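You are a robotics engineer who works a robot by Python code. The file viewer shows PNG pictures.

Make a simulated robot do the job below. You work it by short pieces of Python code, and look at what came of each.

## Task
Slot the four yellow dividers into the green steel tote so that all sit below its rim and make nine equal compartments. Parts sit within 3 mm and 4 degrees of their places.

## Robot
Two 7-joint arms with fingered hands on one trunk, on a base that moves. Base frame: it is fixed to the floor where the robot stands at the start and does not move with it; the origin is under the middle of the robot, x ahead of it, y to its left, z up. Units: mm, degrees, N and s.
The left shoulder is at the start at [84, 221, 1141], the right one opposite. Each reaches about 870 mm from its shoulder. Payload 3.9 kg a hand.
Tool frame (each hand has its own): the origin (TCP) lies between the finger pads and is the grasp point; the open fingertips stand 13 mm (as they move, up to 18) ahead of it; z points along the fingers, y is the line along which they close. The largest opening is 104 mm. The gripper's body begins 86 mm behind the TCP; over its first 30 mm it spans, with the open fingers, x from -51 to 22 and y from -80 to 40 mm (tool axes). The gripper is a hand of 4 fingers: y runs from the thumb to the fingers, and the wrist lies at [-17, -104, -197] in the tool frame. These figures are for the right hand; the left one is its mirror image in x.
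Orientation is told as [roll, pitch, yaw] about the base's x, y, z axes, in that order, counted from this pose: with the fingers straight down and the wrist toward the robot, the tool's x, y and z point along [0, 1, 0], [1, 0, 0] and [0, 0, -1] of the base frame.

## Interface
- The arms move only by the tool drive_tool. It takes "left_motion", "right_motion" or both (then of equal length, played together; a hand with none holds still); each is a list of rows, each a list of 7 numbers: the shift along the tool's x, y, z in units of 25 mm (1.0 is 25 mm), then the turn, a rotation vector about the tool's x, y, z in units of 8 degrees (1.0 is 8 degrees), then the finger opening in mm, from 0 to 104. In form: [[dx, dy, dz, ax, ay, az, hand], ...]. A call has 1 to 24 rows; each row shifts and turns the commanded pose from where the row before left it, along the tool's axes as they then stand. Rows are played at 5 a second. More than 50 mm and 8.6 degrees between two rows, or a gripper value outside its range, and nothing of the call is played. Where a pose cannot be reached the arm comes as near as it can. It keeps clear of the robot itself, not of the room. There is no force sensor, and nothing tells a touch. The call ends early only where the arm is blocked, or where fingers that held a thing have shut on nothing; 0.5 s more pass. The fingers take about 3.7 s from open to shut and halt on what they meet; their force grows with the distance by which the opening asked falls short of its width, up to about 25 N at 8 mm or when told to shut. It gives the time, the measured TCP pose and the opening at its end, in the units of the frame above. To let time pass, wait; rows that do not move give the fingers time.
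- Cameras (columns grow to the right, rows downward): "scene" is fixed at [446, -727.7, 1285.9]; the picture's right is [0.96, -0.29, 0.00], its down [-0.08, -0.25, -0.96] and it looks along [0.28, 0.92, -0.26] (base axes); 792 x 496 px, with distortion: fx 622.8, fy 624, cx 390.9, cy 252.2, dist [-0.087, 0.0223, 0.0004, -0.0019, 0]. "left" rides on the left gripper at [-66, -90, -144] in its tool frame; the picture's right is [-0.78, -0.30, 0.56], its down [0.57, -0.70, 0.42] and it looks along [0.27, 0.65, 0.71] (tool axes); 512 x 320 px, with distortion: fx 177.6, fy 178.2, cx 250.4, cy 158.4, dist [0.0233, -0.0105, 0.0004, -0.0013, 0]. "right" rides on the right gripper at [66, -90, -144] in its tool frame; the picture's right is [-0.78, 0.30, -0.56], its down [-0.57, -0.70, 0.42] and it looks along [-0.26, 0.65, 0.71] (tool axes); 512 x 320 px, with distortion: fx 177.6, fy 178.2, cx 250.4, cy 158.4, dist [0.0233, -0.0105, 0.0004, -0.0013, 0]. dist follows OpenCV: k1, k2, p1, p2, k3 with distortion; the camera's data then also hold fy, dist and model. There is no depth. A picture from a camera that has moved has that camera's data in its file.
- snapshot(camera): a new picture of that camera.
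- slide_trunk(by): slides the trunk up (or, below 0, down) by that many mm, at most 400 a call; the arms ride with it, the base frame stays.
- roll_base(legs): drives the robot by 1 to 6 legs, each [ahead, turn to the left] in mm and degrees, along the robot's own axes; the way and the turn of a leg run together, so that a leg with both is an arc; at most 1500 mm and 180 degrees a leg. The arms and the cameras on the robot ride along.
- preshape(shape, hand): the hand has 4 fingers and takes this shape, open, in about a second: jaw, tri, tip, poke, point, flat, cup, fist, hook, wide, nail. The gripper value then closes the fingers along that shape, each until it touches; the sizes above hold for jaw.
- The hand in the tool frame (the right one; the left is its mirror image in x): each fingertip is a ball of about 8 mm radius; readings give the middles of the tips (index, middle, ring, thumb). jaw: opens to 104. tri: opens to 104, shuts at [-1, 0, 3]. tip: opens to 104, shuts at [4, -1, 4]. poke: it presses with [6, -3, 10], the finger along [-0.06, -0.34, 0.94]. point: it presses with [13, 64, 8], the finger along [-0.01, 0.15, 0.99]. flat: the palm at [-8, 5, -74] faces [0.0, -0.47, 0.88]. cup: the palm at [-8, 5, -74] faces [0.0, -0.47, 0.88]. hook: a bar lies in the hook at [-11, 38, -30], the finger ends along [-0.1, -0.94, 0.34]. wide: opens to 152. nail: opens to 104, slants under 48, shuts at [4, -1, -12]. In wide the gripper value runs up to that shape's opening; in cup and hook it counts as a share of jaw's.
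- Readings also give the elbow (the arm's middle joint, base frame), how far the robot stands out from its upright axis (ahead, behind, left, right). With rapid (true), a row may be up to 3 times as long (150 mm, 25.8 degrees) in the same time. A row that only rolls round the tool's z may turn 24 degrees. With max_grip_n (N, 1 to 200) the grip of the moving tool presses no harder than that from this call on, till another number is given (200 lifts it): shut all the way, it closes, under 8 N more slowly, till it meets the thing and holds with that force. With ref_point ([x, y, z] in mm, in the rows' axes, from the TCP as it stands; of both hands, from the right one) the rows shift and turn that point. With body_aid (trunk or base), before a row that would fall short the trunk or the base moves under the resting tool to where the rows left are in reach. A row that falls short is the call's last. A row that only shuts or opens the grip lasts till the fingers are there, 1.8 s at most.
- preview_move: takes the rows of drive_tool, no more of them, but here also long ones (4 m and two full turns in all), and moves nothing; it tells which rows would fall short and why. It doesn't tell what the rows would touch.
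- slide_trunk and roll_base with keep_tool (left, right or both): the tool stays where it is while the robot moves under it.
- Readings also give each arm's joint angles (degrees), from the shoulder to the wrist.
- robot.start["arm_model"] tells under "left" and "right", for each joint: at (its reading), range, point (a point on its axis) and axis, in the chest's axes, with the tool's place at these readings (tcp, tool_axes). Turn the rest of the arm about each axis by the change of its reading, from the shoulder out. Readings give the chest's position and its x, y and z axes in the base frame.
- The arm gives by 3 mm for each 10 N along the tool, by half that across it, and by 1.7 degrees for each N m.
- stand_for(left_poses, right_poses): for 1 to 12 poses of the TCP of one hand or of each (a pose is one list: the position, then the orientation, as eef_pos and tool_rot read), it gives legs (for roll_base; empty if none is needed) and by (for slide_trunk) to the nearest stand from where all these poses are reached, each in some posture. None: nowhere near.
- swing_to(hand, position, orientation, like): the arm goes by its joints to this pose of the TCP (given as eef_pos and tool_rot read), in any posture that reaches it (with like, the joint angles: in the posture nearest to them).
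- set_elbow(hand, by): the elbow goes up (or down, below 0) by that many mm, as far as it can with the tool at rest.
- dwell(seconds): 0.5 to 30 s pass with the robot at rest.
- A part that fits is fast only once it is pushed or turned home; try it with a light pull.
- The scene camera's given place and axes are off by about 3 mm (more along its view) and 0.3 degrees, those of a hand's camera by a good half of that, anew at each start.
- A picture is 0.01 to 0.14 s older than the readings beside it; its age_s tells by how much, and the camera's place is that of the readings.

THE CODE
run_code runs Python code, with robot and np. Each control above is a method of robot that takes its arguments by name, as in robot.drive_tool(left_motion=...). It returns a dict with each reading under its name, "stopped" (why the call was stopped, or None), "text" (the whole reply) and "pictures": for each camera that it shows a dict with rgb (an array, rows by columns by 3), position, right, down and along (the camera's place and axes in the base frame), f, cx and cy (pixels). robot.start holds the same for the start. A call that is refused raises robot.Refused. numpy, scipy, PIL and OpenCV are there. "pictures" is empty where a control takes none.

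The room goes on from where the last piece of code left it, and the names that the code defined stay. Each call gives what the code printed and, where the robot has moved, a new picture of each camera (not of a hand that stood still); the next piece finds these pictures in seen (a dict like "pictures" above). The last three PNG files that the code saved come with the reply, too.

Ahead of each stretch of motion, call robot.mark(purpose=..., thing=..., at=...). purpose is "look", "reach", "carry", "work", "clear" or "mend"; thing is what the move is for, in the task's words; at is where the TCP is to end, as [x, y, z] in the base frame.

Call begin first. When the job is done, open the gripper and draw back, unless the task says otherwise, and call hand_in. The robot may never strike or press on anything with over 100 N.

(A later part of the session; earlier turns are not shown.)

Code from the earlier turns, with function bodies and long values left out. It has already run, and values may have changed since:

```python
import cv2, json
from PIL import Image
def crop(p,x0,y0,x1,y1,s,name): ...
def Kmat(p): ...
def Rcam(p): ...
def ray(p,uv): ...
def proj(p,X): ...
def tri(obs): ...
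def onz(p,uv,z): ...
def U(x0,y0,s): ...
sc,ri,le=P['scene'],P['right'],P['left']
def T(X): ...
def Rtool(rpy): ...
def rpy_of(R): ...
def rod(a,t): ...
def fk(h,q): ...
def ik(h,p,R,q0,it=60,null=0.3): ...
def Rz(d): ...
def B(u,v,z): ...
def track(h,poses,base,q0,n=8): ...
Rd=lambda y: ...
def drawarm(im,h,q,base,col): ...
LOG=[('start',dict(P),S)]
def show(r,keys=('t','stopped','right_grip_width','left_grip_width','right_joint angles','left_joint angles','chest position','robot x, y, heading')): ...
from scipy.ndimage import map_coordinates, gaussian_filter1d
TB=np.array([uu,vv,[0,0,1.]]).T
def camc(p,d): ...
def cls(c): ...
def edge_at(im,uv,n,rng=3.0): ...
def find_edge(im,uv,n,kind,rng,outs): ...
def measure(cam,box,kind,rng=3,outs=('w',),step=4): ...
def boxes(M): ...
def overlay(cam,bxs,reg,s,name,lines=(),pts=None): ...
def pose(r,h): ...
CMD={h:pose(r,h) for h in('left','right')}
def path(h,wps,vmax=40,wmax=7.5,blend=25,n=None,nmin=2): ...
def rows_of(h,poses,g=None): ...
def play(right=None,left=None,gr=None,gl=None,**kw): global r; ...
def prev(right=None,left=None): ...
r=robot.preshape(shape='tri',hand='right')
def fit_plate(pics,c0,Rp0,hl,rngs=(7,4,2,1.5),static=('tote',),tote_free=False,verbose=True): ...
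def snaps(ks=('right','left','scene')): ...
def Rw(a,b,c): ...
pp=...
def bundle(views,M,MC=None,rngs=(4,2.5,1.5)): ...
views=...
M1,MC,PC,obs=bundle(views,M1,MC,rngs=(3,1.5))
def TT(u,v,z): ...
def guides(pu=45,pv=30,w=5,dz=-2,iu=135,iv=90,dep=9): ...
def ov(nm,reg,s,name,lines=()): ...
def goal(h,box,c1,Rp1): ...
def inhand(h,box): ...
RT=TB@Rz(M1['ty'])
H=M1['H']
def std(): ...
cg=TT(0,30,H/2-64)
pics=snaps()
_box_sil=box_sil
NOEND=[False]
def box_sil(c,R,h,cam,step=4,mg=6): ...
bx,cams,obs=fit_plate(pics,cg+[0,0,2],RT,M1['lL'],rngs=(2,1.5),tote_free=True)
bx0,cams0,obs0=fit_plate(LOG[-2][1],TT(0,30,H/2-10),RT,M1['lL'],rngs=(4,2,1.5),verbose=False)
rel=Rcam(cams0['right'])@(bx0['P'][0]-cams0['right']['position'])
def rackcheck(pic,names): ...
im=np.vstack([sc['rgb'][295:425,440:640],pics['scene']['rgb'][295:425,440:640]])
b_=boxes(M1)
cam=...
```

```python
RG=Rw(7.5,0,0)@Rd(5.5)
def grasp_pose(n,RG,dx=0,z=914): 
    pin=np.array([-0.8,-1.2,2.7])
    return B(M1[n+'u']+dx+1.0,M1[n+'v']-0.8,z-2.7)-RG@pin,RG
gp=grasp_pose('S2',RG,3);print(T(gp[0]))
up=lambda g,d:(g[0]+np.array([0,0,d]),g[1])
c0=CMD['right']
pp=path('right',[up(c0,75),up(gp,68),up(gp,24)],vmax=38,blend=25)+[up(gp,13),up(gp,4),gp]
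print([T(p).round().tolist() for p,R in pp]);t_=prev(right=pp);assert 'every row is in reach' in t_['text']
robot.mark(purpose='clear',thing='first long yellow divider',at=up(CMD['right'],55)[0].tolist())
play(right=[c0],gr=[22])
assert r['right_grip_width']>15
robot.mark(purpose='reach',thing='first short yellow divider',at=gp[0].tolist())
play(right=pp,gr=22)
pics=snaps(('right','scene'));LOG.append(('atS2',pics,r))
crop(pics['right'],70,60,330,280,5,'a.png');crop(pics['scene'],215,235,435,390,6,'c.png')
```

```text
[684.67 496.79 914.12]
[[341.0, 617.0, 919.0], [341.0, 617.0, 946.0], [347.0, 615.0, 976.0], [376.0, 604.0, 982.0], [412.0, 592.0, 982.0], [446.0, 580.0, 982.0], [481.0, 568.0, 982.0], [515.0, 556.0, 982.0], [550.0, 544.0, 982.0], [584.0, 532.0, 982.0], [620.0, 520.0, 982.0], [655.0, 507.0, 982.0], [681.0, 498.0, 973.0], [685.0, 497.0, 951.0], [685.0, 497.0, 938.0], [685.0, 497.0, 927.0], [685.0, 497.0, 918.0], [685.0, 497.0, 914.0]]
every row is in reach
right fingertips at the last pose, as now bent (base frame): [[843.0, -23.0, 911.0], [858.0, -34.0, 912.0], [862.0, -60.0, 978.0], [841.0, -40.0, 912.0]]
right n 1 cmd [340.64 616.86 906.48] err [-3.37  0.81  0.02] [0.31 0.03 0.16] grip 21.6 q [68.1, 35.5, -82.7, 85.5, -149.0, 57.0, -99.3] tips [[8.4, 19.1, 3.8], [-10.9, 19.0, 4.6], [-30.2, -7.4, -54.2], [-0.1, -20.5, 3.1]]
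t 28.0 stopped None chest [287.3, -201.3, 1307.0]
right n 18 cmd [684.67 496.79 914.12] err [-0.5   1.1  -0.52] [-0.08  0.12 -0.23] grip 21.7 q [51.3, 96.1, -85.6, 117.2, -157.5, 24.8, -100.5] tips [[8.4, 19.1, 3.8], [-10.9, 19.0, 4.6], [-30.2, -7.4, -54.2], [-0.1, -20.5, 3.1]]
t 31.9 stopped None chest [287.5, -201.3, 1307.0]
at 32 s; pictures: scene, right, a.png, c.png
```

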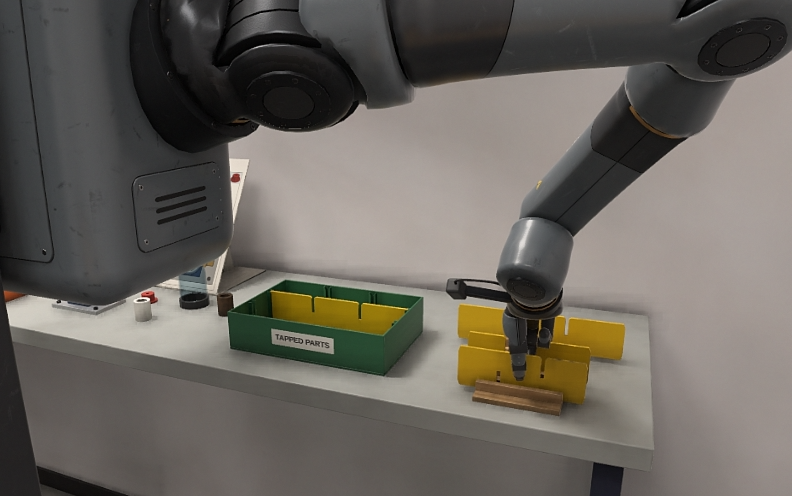

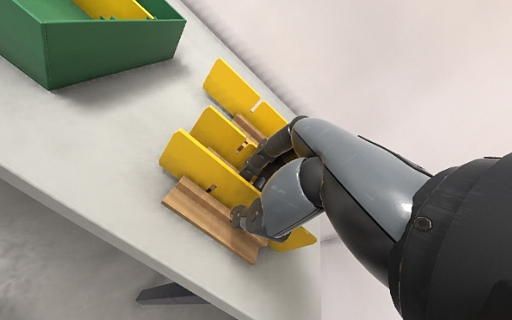

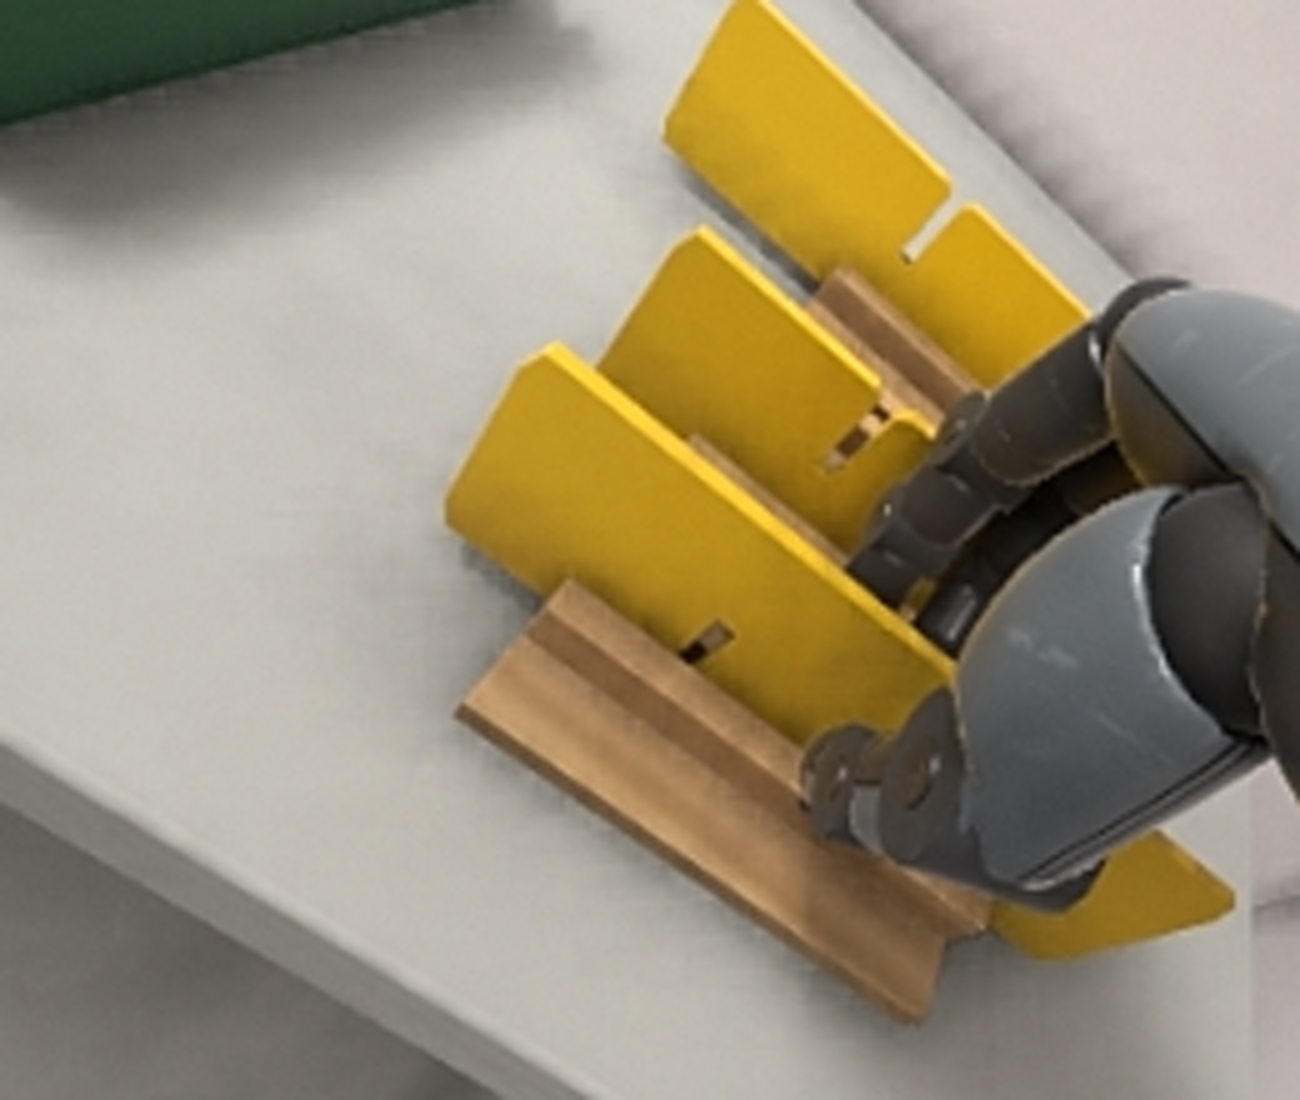

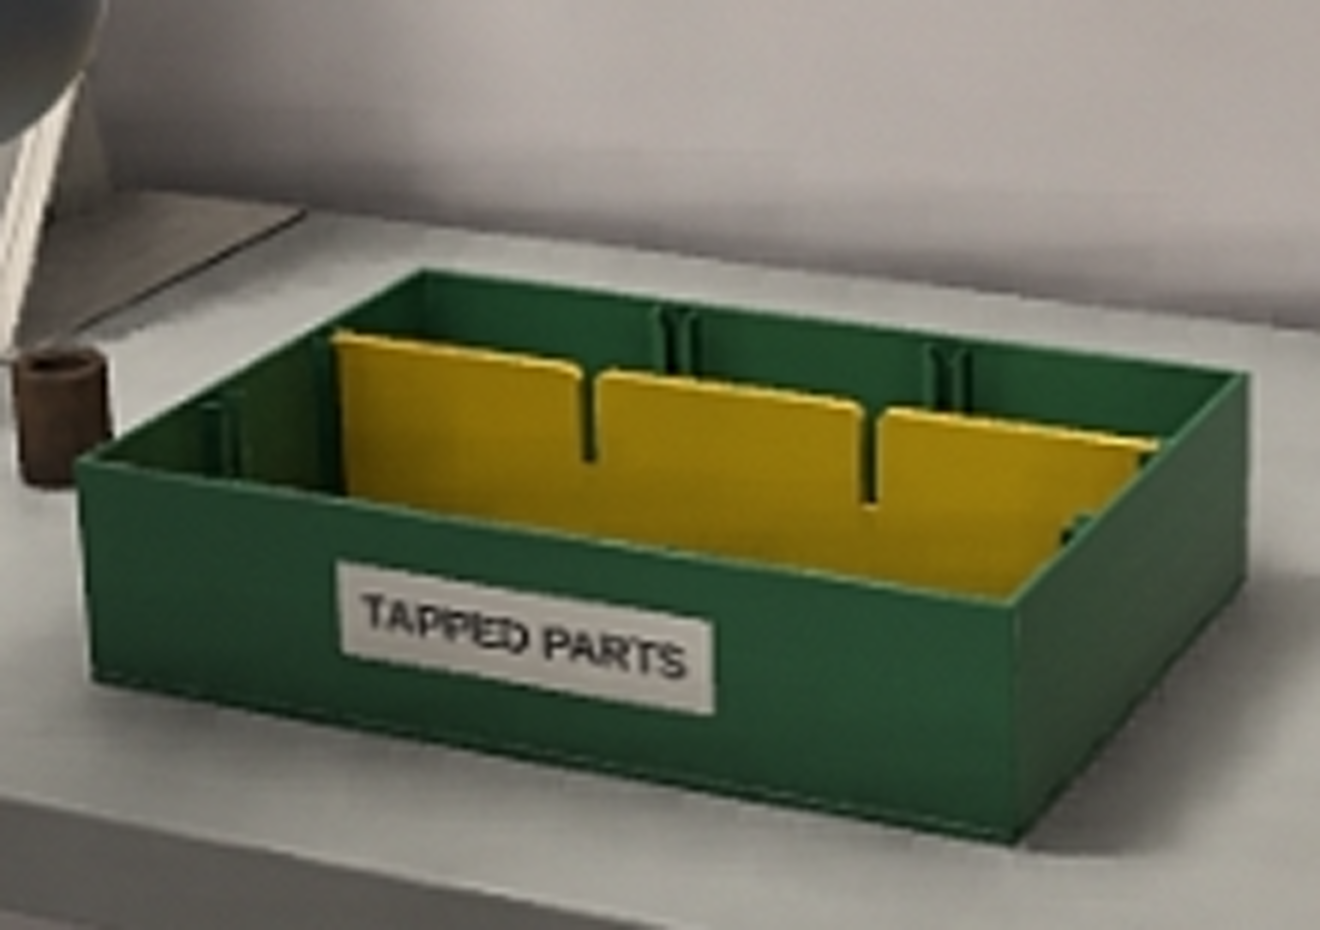

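```python
c0=CMD['right'];b0=boxes(M1)['S2'];b0=(b0[0],TB,b0[2])
RS=RT@Rz(-90);cg=TT(45,0,H/2+9)
g=goal('right',b0,cg,RS)
pp=path('right',[up(c0,88),up(g,24),g],vmax=28,wmax=6.8,blend=16)
print([T(p).round().tolist() for p,R in pp]);t_=prev(right=pp);assert 'every row is in reach' in t_['text']
play(right=[c0],gr=[0])
robot.mark(purpose='carry',thing='first short yellow divider',at=up(g,-72)[0].tolist())
play(right=pp)
pics=snaps();LOG.append(('overS2',pics,r))
bx,cams,obs=fit_plate(pics,cg,RS,M1['sL'],rngs=(6,4,2,1.5));print('goal',T(cg));print(inhand('right',bx['P']))
ov('right',(0,50,370,320),4,'a.png',guides());ov('left',(300,0,512,245),5,'b.png',guides());ov('scene',(215,235,435,390),6,'c.png',guides())
```

```text
[[685.0, 497.0, 924.0], [685.0, 497.0, 942.0], [685.0, 497.0, 969.0], [684.0, 497.0, 994.0], [669.0, 501.0, 1002.0], [648.0, 508.0, 1002.0], [626.0, 514.0, 1003.0], [605.0, 520.0, 1003.0], [584.0, 526.0, 1003.0], [562.0, 532.0, 1003.0], [541.0, 539.0, 1003.0], [519.0, 545.0, 1003.0], [498.0, 551.0, 1004.0], [477.0, 557.0, 1004.0], [456.0, 563.0, 1004.0], [434.0, 569.0, 1004.0], [413.0, 575.0, 1004.0], [394.0, 581.0, 1002.0], [389.0, 583.0, 990.0], [389.0, 583.0, 980.0]]
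every row is in reach
right fingertips at the last pose, as now bent (base frame): [[686.0, 214.0, 979.0], [676.0, 198.0, 979.0], [638.0, 201.0, 1033.0], [649.0, 228.0, 975.0]]
right n 1 cmd [684.67 496.79 914.12] err [-0.49  1.24 -0.52] [ 0.03  0.03 -0.24] grip 0.1 q [51.3, 96.1, -85.5, 117.2, -157.7, 24.9, -100.3] tips [[7.6, 5.9, 3.6], [-10.6, 5.5, 2.7], [-29.6, -7.9, -59.6], [0.2, -8.1, 1.6]]
t 33.6 stopped None chest [287.4, -201.4, 1307.0]
right n 20 cmd [388.62 582.62 980.36] err [-0.62  0.82  1.14] [ 0.22 -0.01  0.  ] grip 0.1 q [86.9, 15.6, -93.8, 55.5, -108.3, 106.3, -39.3] tips [[7.6, 5.9, 3.6], [-11.2, 6.3, 2.7], [-30.1, -4.1, -65.3], [0.2, -8.1, 1.6]]
t 38.1 stopped None chest [287.2, -201.5, 1306.1]
n {'right': 85, 'left': 17, 'scene': 48} rms 0.38 tote [-0.  0.  0.] bias 0.09 cam [ 2.91  1.1   2.37  0.07  0.12 -0.03 -0.14  0.08  0.53 -0.   -0.03  0.01  0.    0.01 -0.   -0.    0.   -0.  ]
centre [386.52 580.92 965.47] rot(uvz) [-1.29  0.02  2.59] sd [0.16 0.17 0.2  0.18 0.33 0.13]
 end -1 -z [382.41 668.26 934.47] +z [382.4  669.57 992.5 ]
 end 1 -z [390.63 492.28 938.45] +z [390.62 493.59 996.47]
goal [388.66 585.71 964.73]
(array([-1.3 , -4.18, 14.48]), array([[-1.  , -0.05,  0.01],
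       [-0.05,  0.99,  0.13],
       [-0.02,  0.13, -0.99]]))
at 38 s; pictures: scene, right, a.png, b.png, c.png
```

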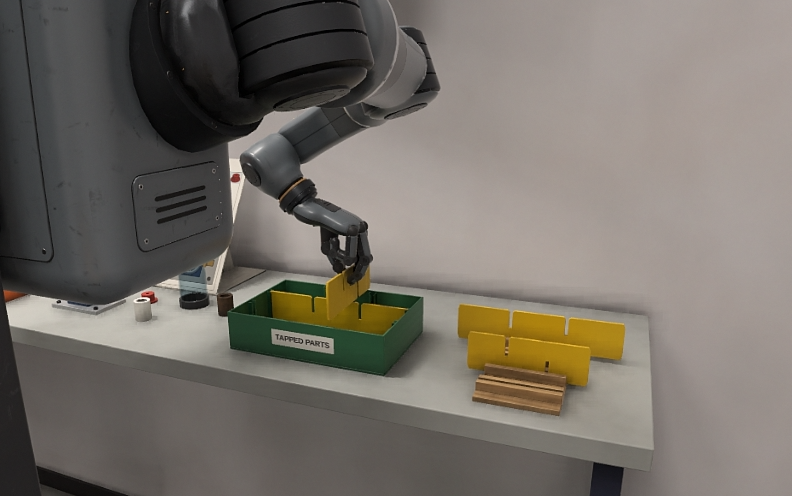

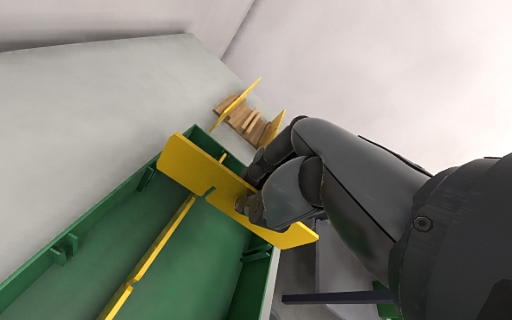

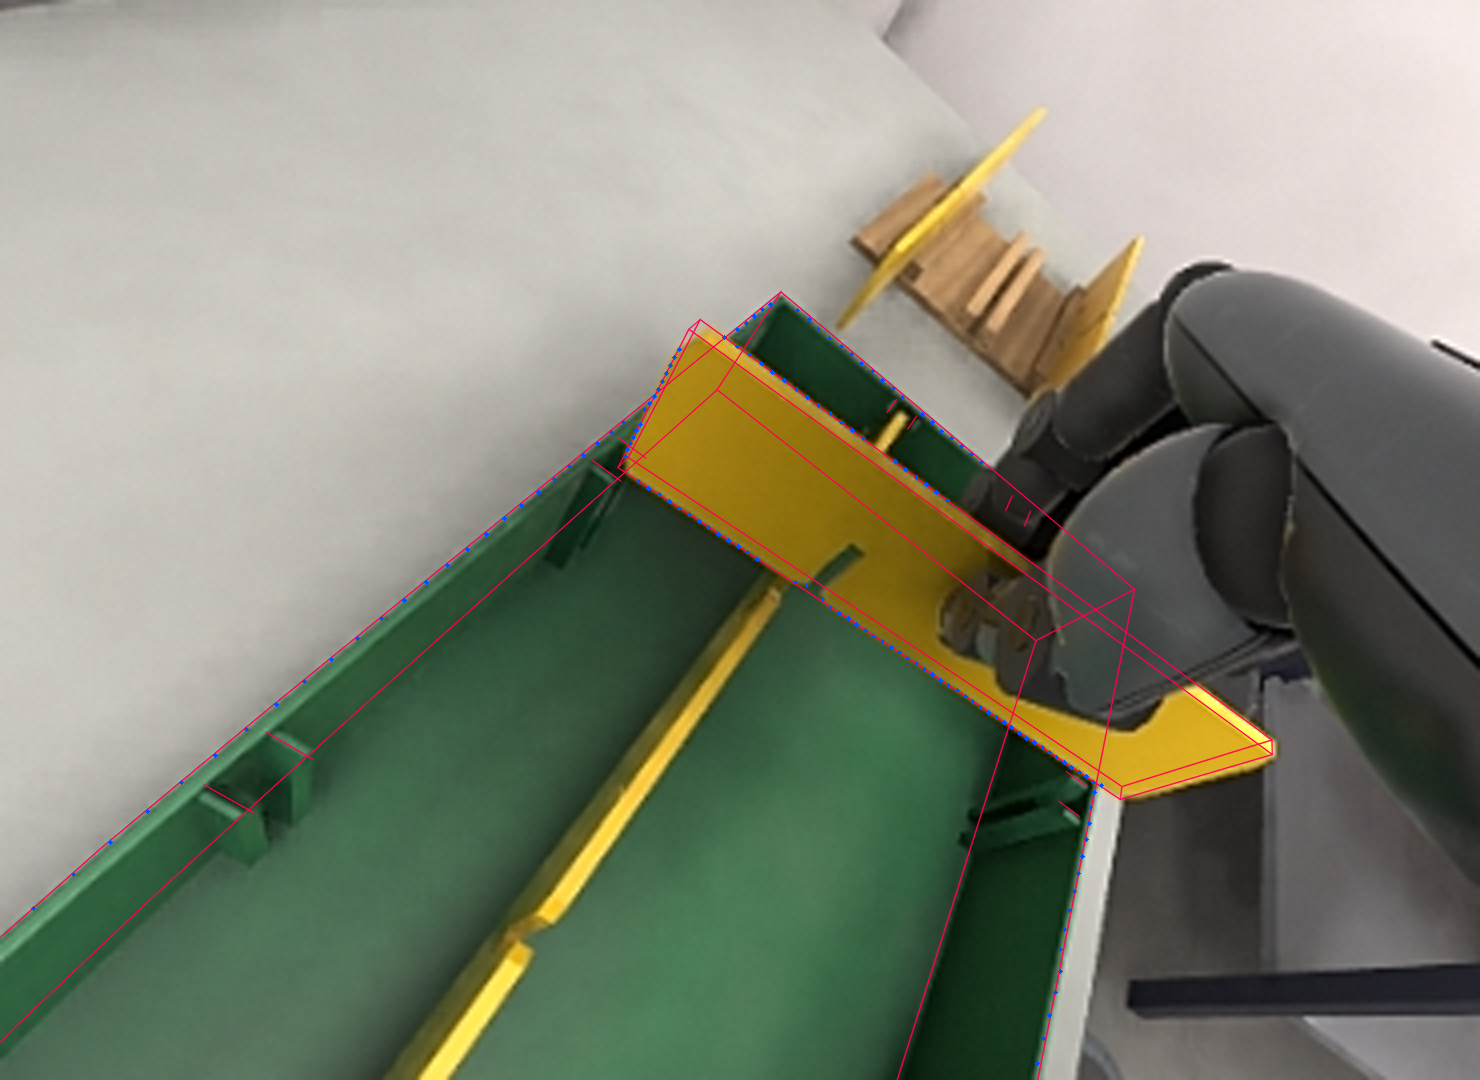

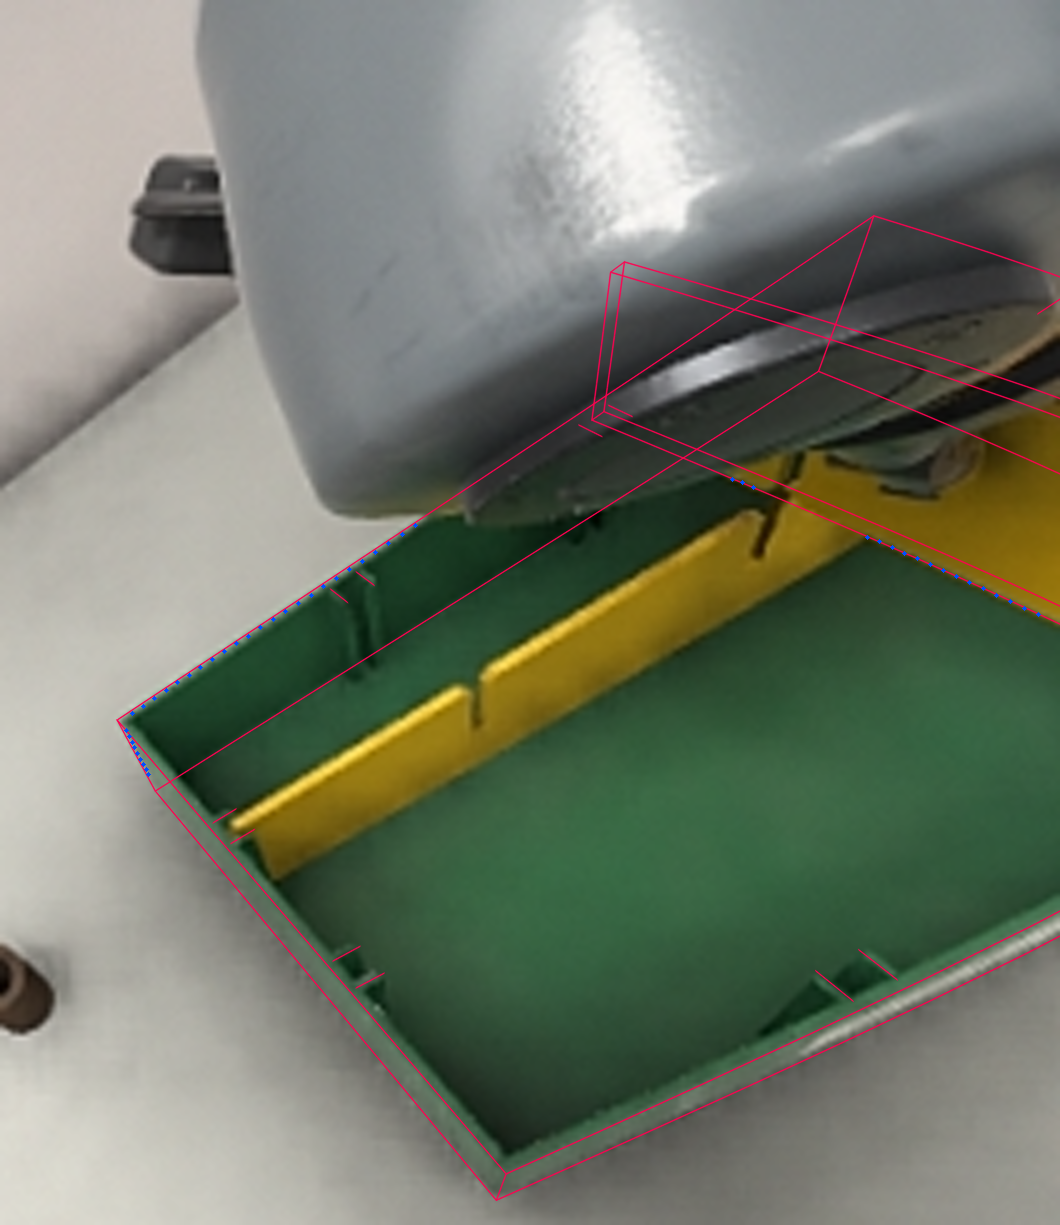

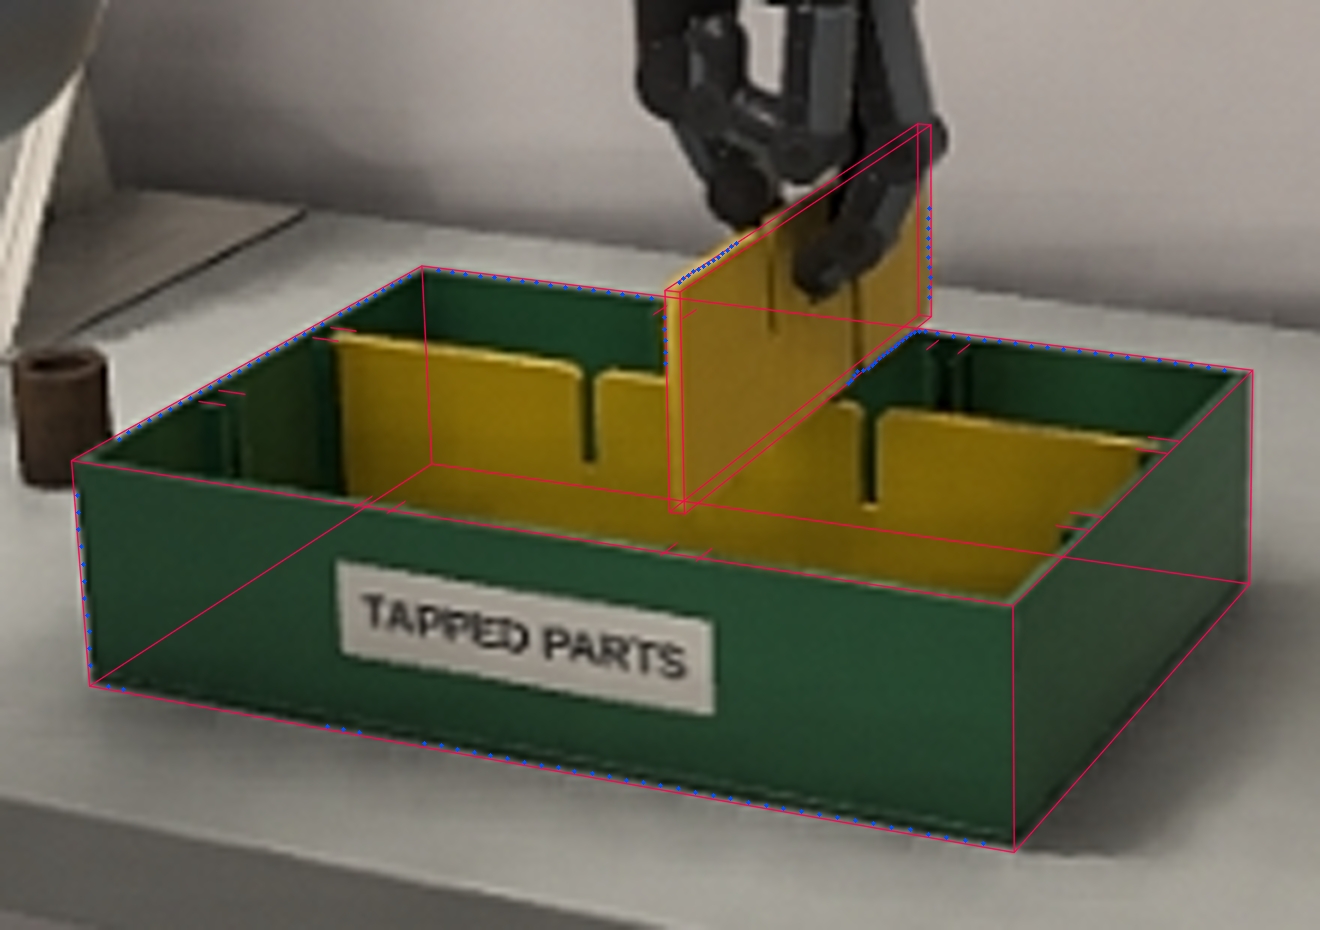

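```python
def cls(c):
    r,g,b=c
    if g>r*1.2+3 and g>b*1.1: return 'g'
    if r>b*1.9 and g>b*1.6 and r>g and g>0.66*r and r>70: return 'y'
    if abs(r-g)<0.14*r and abs(r-b)<0.25*r and r>95: return 'w'
    if abs(r-g)<12 and abs(r-b)<20 and r<=95: return 'd'
    return 'o'
def find_edge(im,uv,n,kind,rng,outs):
    o=edge_at(im,uv,n,rng)
    if o is None: return None
    s,pr=o;best=None
    if kind=='y' and 'g' in outs and DARK[0]: outs=tuple(outs)+('d',)
    for out in outs:
        w={('g','w'):[.5,0,.5],('y','w'):[-.3,-.3,1],('y','g'):[-1,.3,.3],('y','d'):[-.6,-.2,.6]}[(kind,out)]
        g=gaussian_filter1d(pr@np.array(w),2.5,order=1);m=np.abs(s)<=rng
        i=np.argmax(np.where(m,g,-1e9))
        if abs(s[i])>=rng or g[i]<2: continue
        if cls(pr[i-8])!=kind or cls(pr[i+10])!=out: continue
        d=s[i]+0.25*0.5*(g[i-1]-g[i+1])/(g[i-1]-2*g[i]+g[i+1])
        if best is None or g[i]>best[1]: best=(d,g[i],'g' if out=='d' else out)
    return best
DARK=[True]
LG={k:p for k,p,_ in LOG}
views+=[('right',LG['mouthA']['right'],('tote',)),('right',LG['downA']['right'],('tote',)),('right',LG['atS2']['right'],('tote','L1','S1','S2')),('right',LG['overS2']['right'],('tote','L1','S1'))]
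M1,MC,PC,obs=bundle(views,M1,MC,rngs=(4,2,1.5))
RT=TB@Rz(M1['ty']);H=M1['H'];RS=RT@Rz(-90);cg=TT(45,0,H/2+9)
bx,cams,obs=fit_plate(pics,bx['P'][0],bx['P'][1],M1['sL'],rngs=(4,2,1.5));print('goal',T(cg));print(inhand('right',bx['P']))
ov('right',(0,50,370,320),4,'a.png',guides());ov('scene',(290,245,410,345),10,'c.png',guides())
```

```text
{'tu': (343.34, 0.63), 'tv': (588.57, 0.64), 'ty': (0.09, 0.08), 'tL': (274.77, 0.54), 'tW': (184.61, 0.4), 'tz': (923.74, 1.38), 'z0': (857.71, 1.39), 'lL': (266.22, 0.55), 'sL': (176.59, 0.42), 'H': (58.23, 0.25), 'pz': (924.89, 1.38), 'th': (4.29, 0.16), 'bg': (-0.47, 0.11), 'by': (-0.14, 0.05), 'L1u': (681.55, 0.86), 'L1v': (663.85, 0.8), 'L1y': (0.11, 0.1), 'L1t': (-0.6, 0.23), 'L2u': (681.53, 0.84), 'L2v': (609.15, 0.78), 'L2y': (0.07, 0.09), 'L2t': (-0.33, 0.2), 'S1u': (681.67, 0.82), 'S1v': (554.33, 0.77), 'S1y': (0.01, 0.09), 'S1t': (0.02, 0.17), 'S2u': (681.96, 0.82), 'S2v': (499.74, 0.77), 'S2y': (0.18, 0.11), 'S2t': (-0.15, 0.22)}
{'scene': array([ 1.67,  1.24,  8.25, -0.1 , -0.19,  0.05]), 'left': array([-1.72,  2.52, -1.58, -0.03,  0.25, -0.17]), 'right': array([-0.02, -1.48,  3.09, -0.22,  0.05, -0.03])}
[[ 0.    0.    0.   -0.   -0.    0.  ]
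 [ 1.44  1.17  2.57 -0.01  0.05 -0.05]
 [-0.68 -0.87 -1.43 -0.01  0.05  0.08]
 [-1.81  0.43 -1.24 -0.05 -0.04 -0.  ]
 [ 1.76  0.27 -2.42 -0.05  0.01  0.09]
 [-0.59 -1.15 -0.21 -0.02  0.01 -0.02]
 [-2.07 -0.35  0.66  0.01 -0.04 -0.06]
 [ 0.96  0.03  0.31 -0.03  0.05 -0.02]
 [-0.23 -0.73 -1.58  0.05  0.06  0.01]
 [ 0.22 -0.2   0.71  0.01  0.02 -0.02]
 [-0.04  1.15  0.53 -0.01 -0.   -0.02]
 [-0.02  0.41  0.56  0.14  0.01  0.02]
 [ 0.45  0.2   1.77 -0.1  -0.09 -0.06]]
n {'right': 118, 'left': 16, 'scene': 58} rms 0.33 tote [-0.  0.  0.] bias 0.16 cam [ 0.24  0.82  1.06  0.01 -0.01 -0.01 -0.48 -0.22 -0.53  0.04  0.01  0.04  0.    0.01 -0.   -0.    0.   -0.  ]
centre [386.77 583.26 963.39] rot(uvz) [ 0.34 -0.91  0.27] sd [0.15 0.15 0.15 0.15 0.21 0.11]
 end -1 -z [382.73 670.94 932.74] +z [381.79 671.91 990.96]
 end 1 -z [391.75 494.61 935.82] +z [390.8  495.57 994.04]
goal [388.34 588.64 961.86]
(array([ 1.03, -3.97, 16.58]), array([[-1.  , -0.05,  0.01],
       [-0.04,  0.99,  0.12],
       [-0.01,  0.12, -0.99]]))
at 38 s; pictures: a.png, c.png
```

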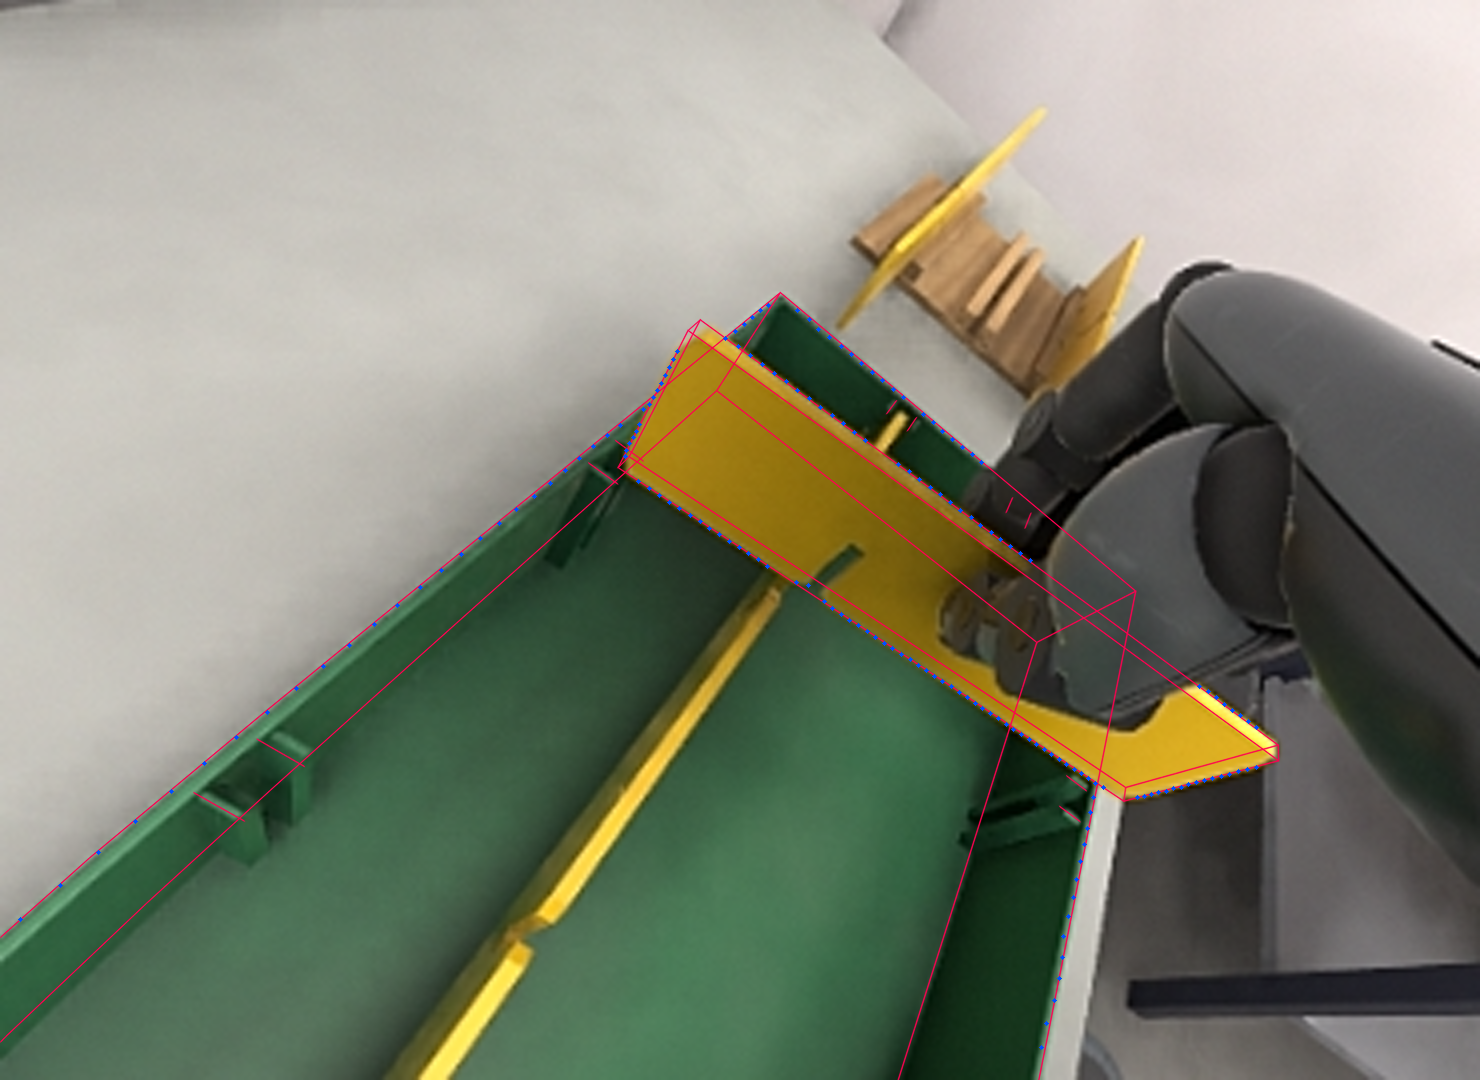

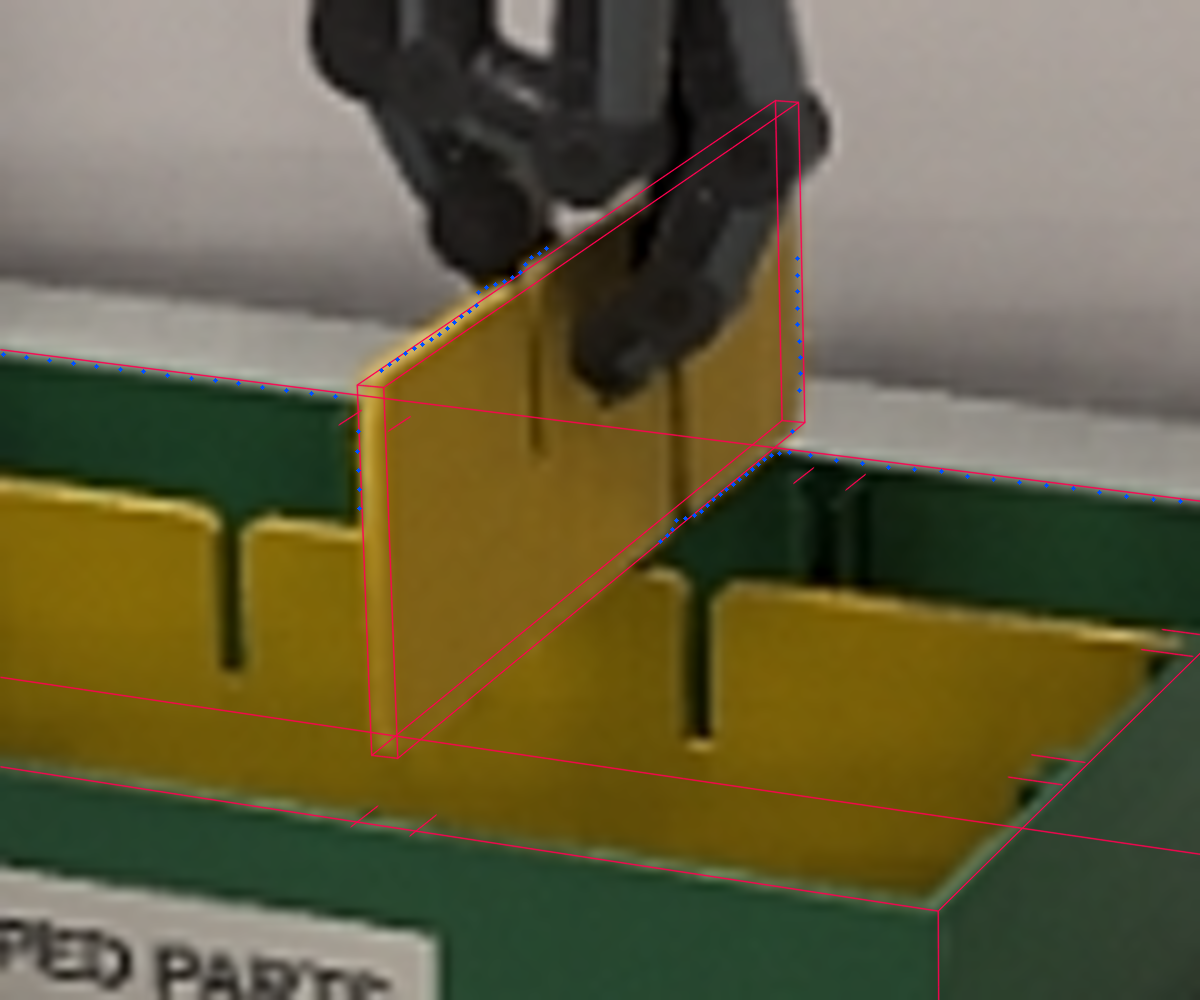

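```python
cg=TT(45,0,H/2+1)
g=goal('right',bx['P'],cg,RS)
play(right=path('right',[g],n=3))
pics=snaps();LOG.append(('mouthS2',pics,r))
bx,cams,obs=fit_plate(pics,cg,RS,M1['sL'],rngs=(3,2,1.5));print('goal',T(cg));print(inhand('right',bx['P']))
crop(pics['right'],120,110,330,280,7,'a.png');crop(pics['left'],400,50,512,160,9,'b.png');crop(pics['scene'],290,245,410,345,10,'c.png')
```

```text
right n 3 cmd [390.42 587.62 970.78] err [-0.38  1.14  0.82] [-0.02 -0.07  0.04] grip 0.1 q [85.7, 14.7, -93.6, 52.6, -108.3, 105.4, -38.0] tips [[7.6, 5.9, 3.6], [-11.2, 6.3, 2.7], [-30.1, -4.1, -65.3], [0.2, -8.1, 1.6]]
t 39.1 stopped None chest [287.2, -201.7, 1306.1]
n {'right': 118, 'left': 23, 'scene': 50} rms 0.34 tote [-0.  0.  0.] bias 0.14 cam [ 0.87  1.17  1.46 -0.02  0.03 -0.   -0.63 -0.1  -0.56  0.02  0.    0.03  0.    0.01 -0.   -0.    0.   -0.  ]
centre [388.71 589.01 953.37] rot(uvz) [1.14 0.49 0.02] sd [0.18 0.14 0.16 0.17 0.24 0.13]
 end -1 -z [388.3  677.87 926.02] +z [388.8  676.71 984.24]
 end 1 -z [388.63 501.31 922.5 ] +z [389.12 500.15 980.72]
goal [388.34 588.64 953.86]
(array([ 1.37, -3.65, 17.12]), array([[-1.  , -0.05, -0.01],
       [-0.05,  0.99,  0.12],
       [ 0.01,  0.12, -0.99]]))
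at 39 s; pictures: scene, right, a.png, b.png, c.png
```

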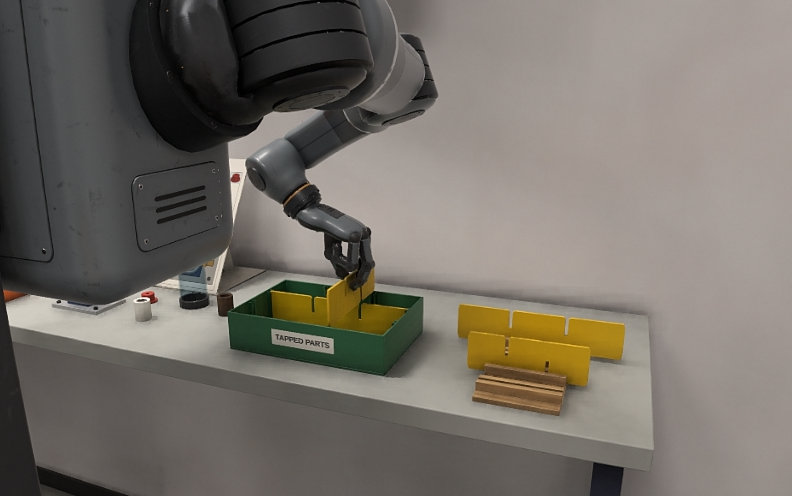

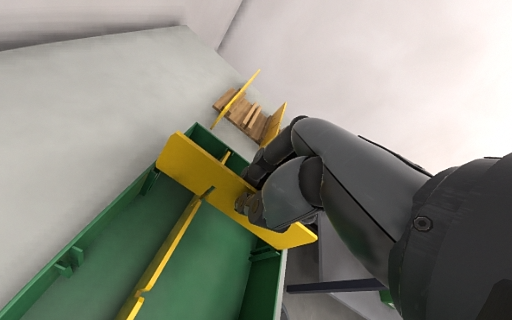

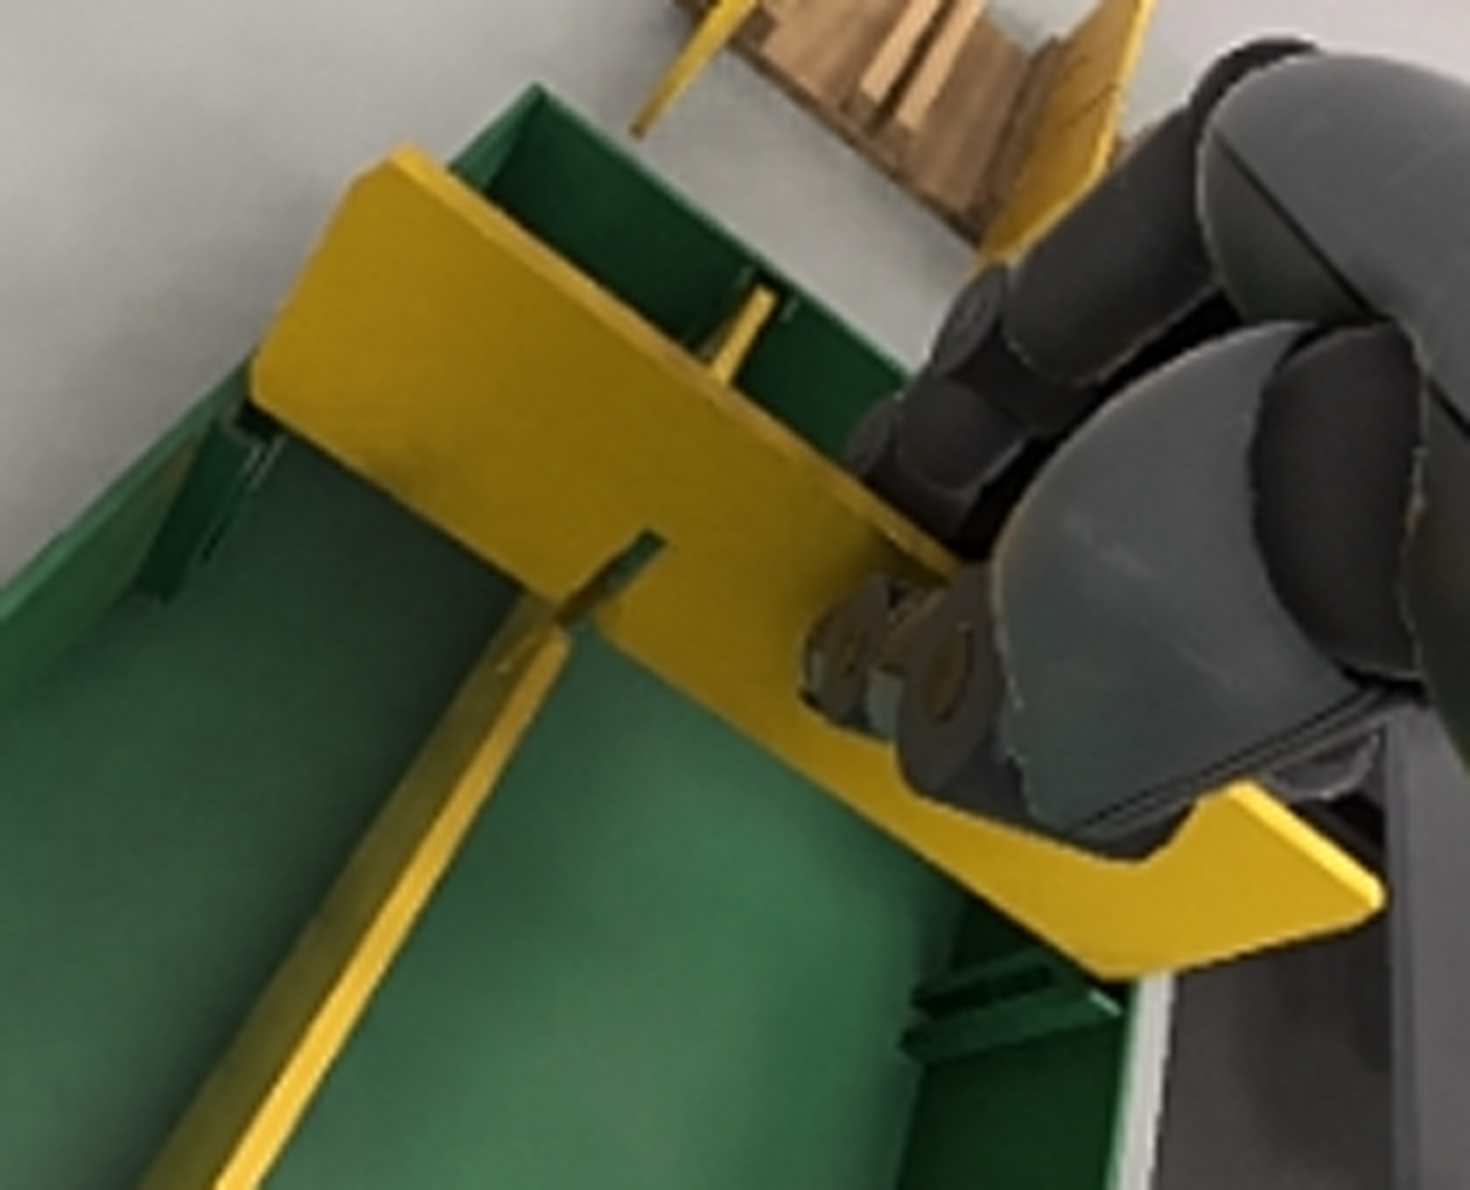

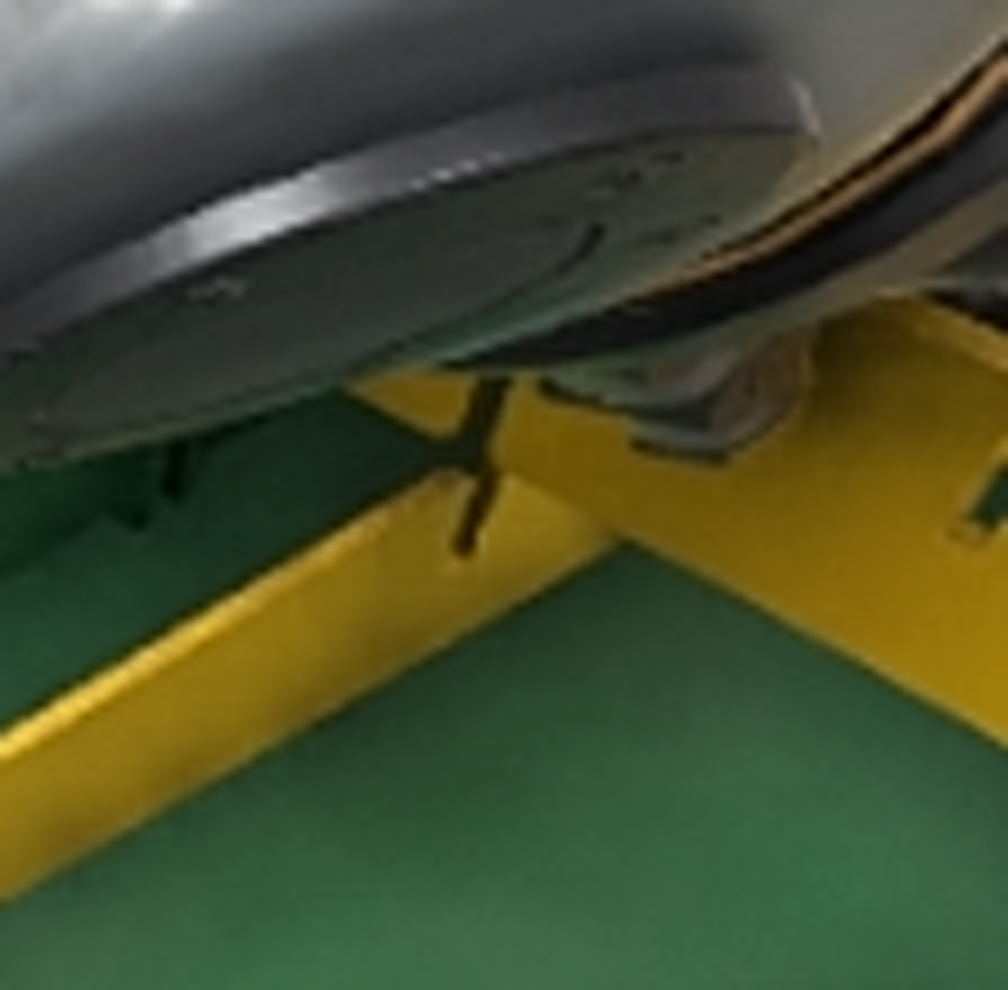

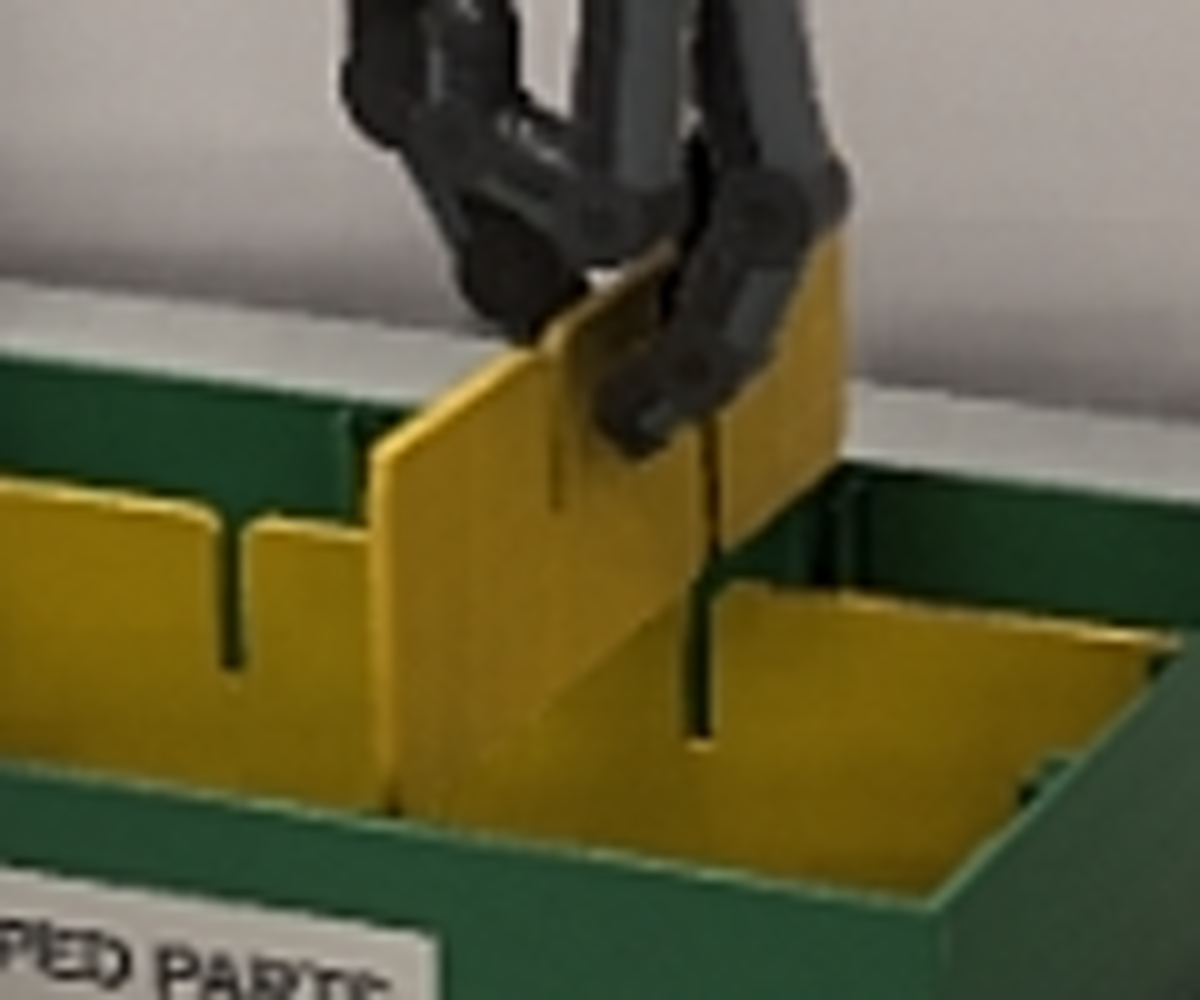

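```python
gs=[goal('right',bx['P'],TT(45,0,H/2+z),Rw(0.1,0.2,0)@RS) for z in (-1.5,-5,-10,-16)]
play(right=gs)
cg=TT(45,0,H/2-16)
pics=snaps();LOG.append(('inS2',pics,r))
bx,cams,obs=fit_plate(pics,cg,RS,M1['sL'],rngs=(3,2,1.5));print('goal',T(cg));print(inhand('right',bx['P']))
crop(pics['right'],120,110,330,280,7,'a.png');crop(pics['left'],400,50,512,160,9,'b.png');crop(pics['scene'],290,245,410,345,10,'c.png')
```

```text
right n 4 cmd [389.97 587.56 954.31] err [-0.2   0.59 -1.11] [ 0.15 -0.22  0.16] grip 0.1 q [84.1, 12.3, -94.4, 48.8, -108.8, 104.3, -39.5] tips [[7.6, 5.9, 3.6], [-11.2, 6.3, 2.7], [-30.1, -4.1, -65.3], [0.2, -8.1, 1.6]]
t 40.3 stopped None chest [287.2, -201.5, 1306.1]
n {'right': 109, 'left': 23, 'scene': 36} rms 0.31 tote [-0.  0.  0.] bias 0.02 cam [ 1.22  0.82 -0.02 -0.06  0.05 -0.03 -0.3  -0.17 -0.38  0.04  0.    0.06  0.    0.01 -0.   -0.    0.   -0.  ]
centre [388.01 588.68 936.32] rot(uvz) [ 0.18  0.27 -0.08] sd [0.19 0.15 0.23 0.17 0.24 0.13]
 end -1 -z [387.85 677.07 907.49] +z [388.13 676.88 965.72]
 end 1 -z [387.89 500.48 906.92] +z [388.16 500.29 965.16]
goal [388.34 588.64 936.86]
(array([ 1.43, -4.04, 17.61]), array([[-1.  , -0.05, -0.02],
       [-0.05,  0.99,  0.12],
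       [ 0.01,  0.12, -0.99]]))
at 40 s; pictures: scene, right, a.png, b.png, c.png
```

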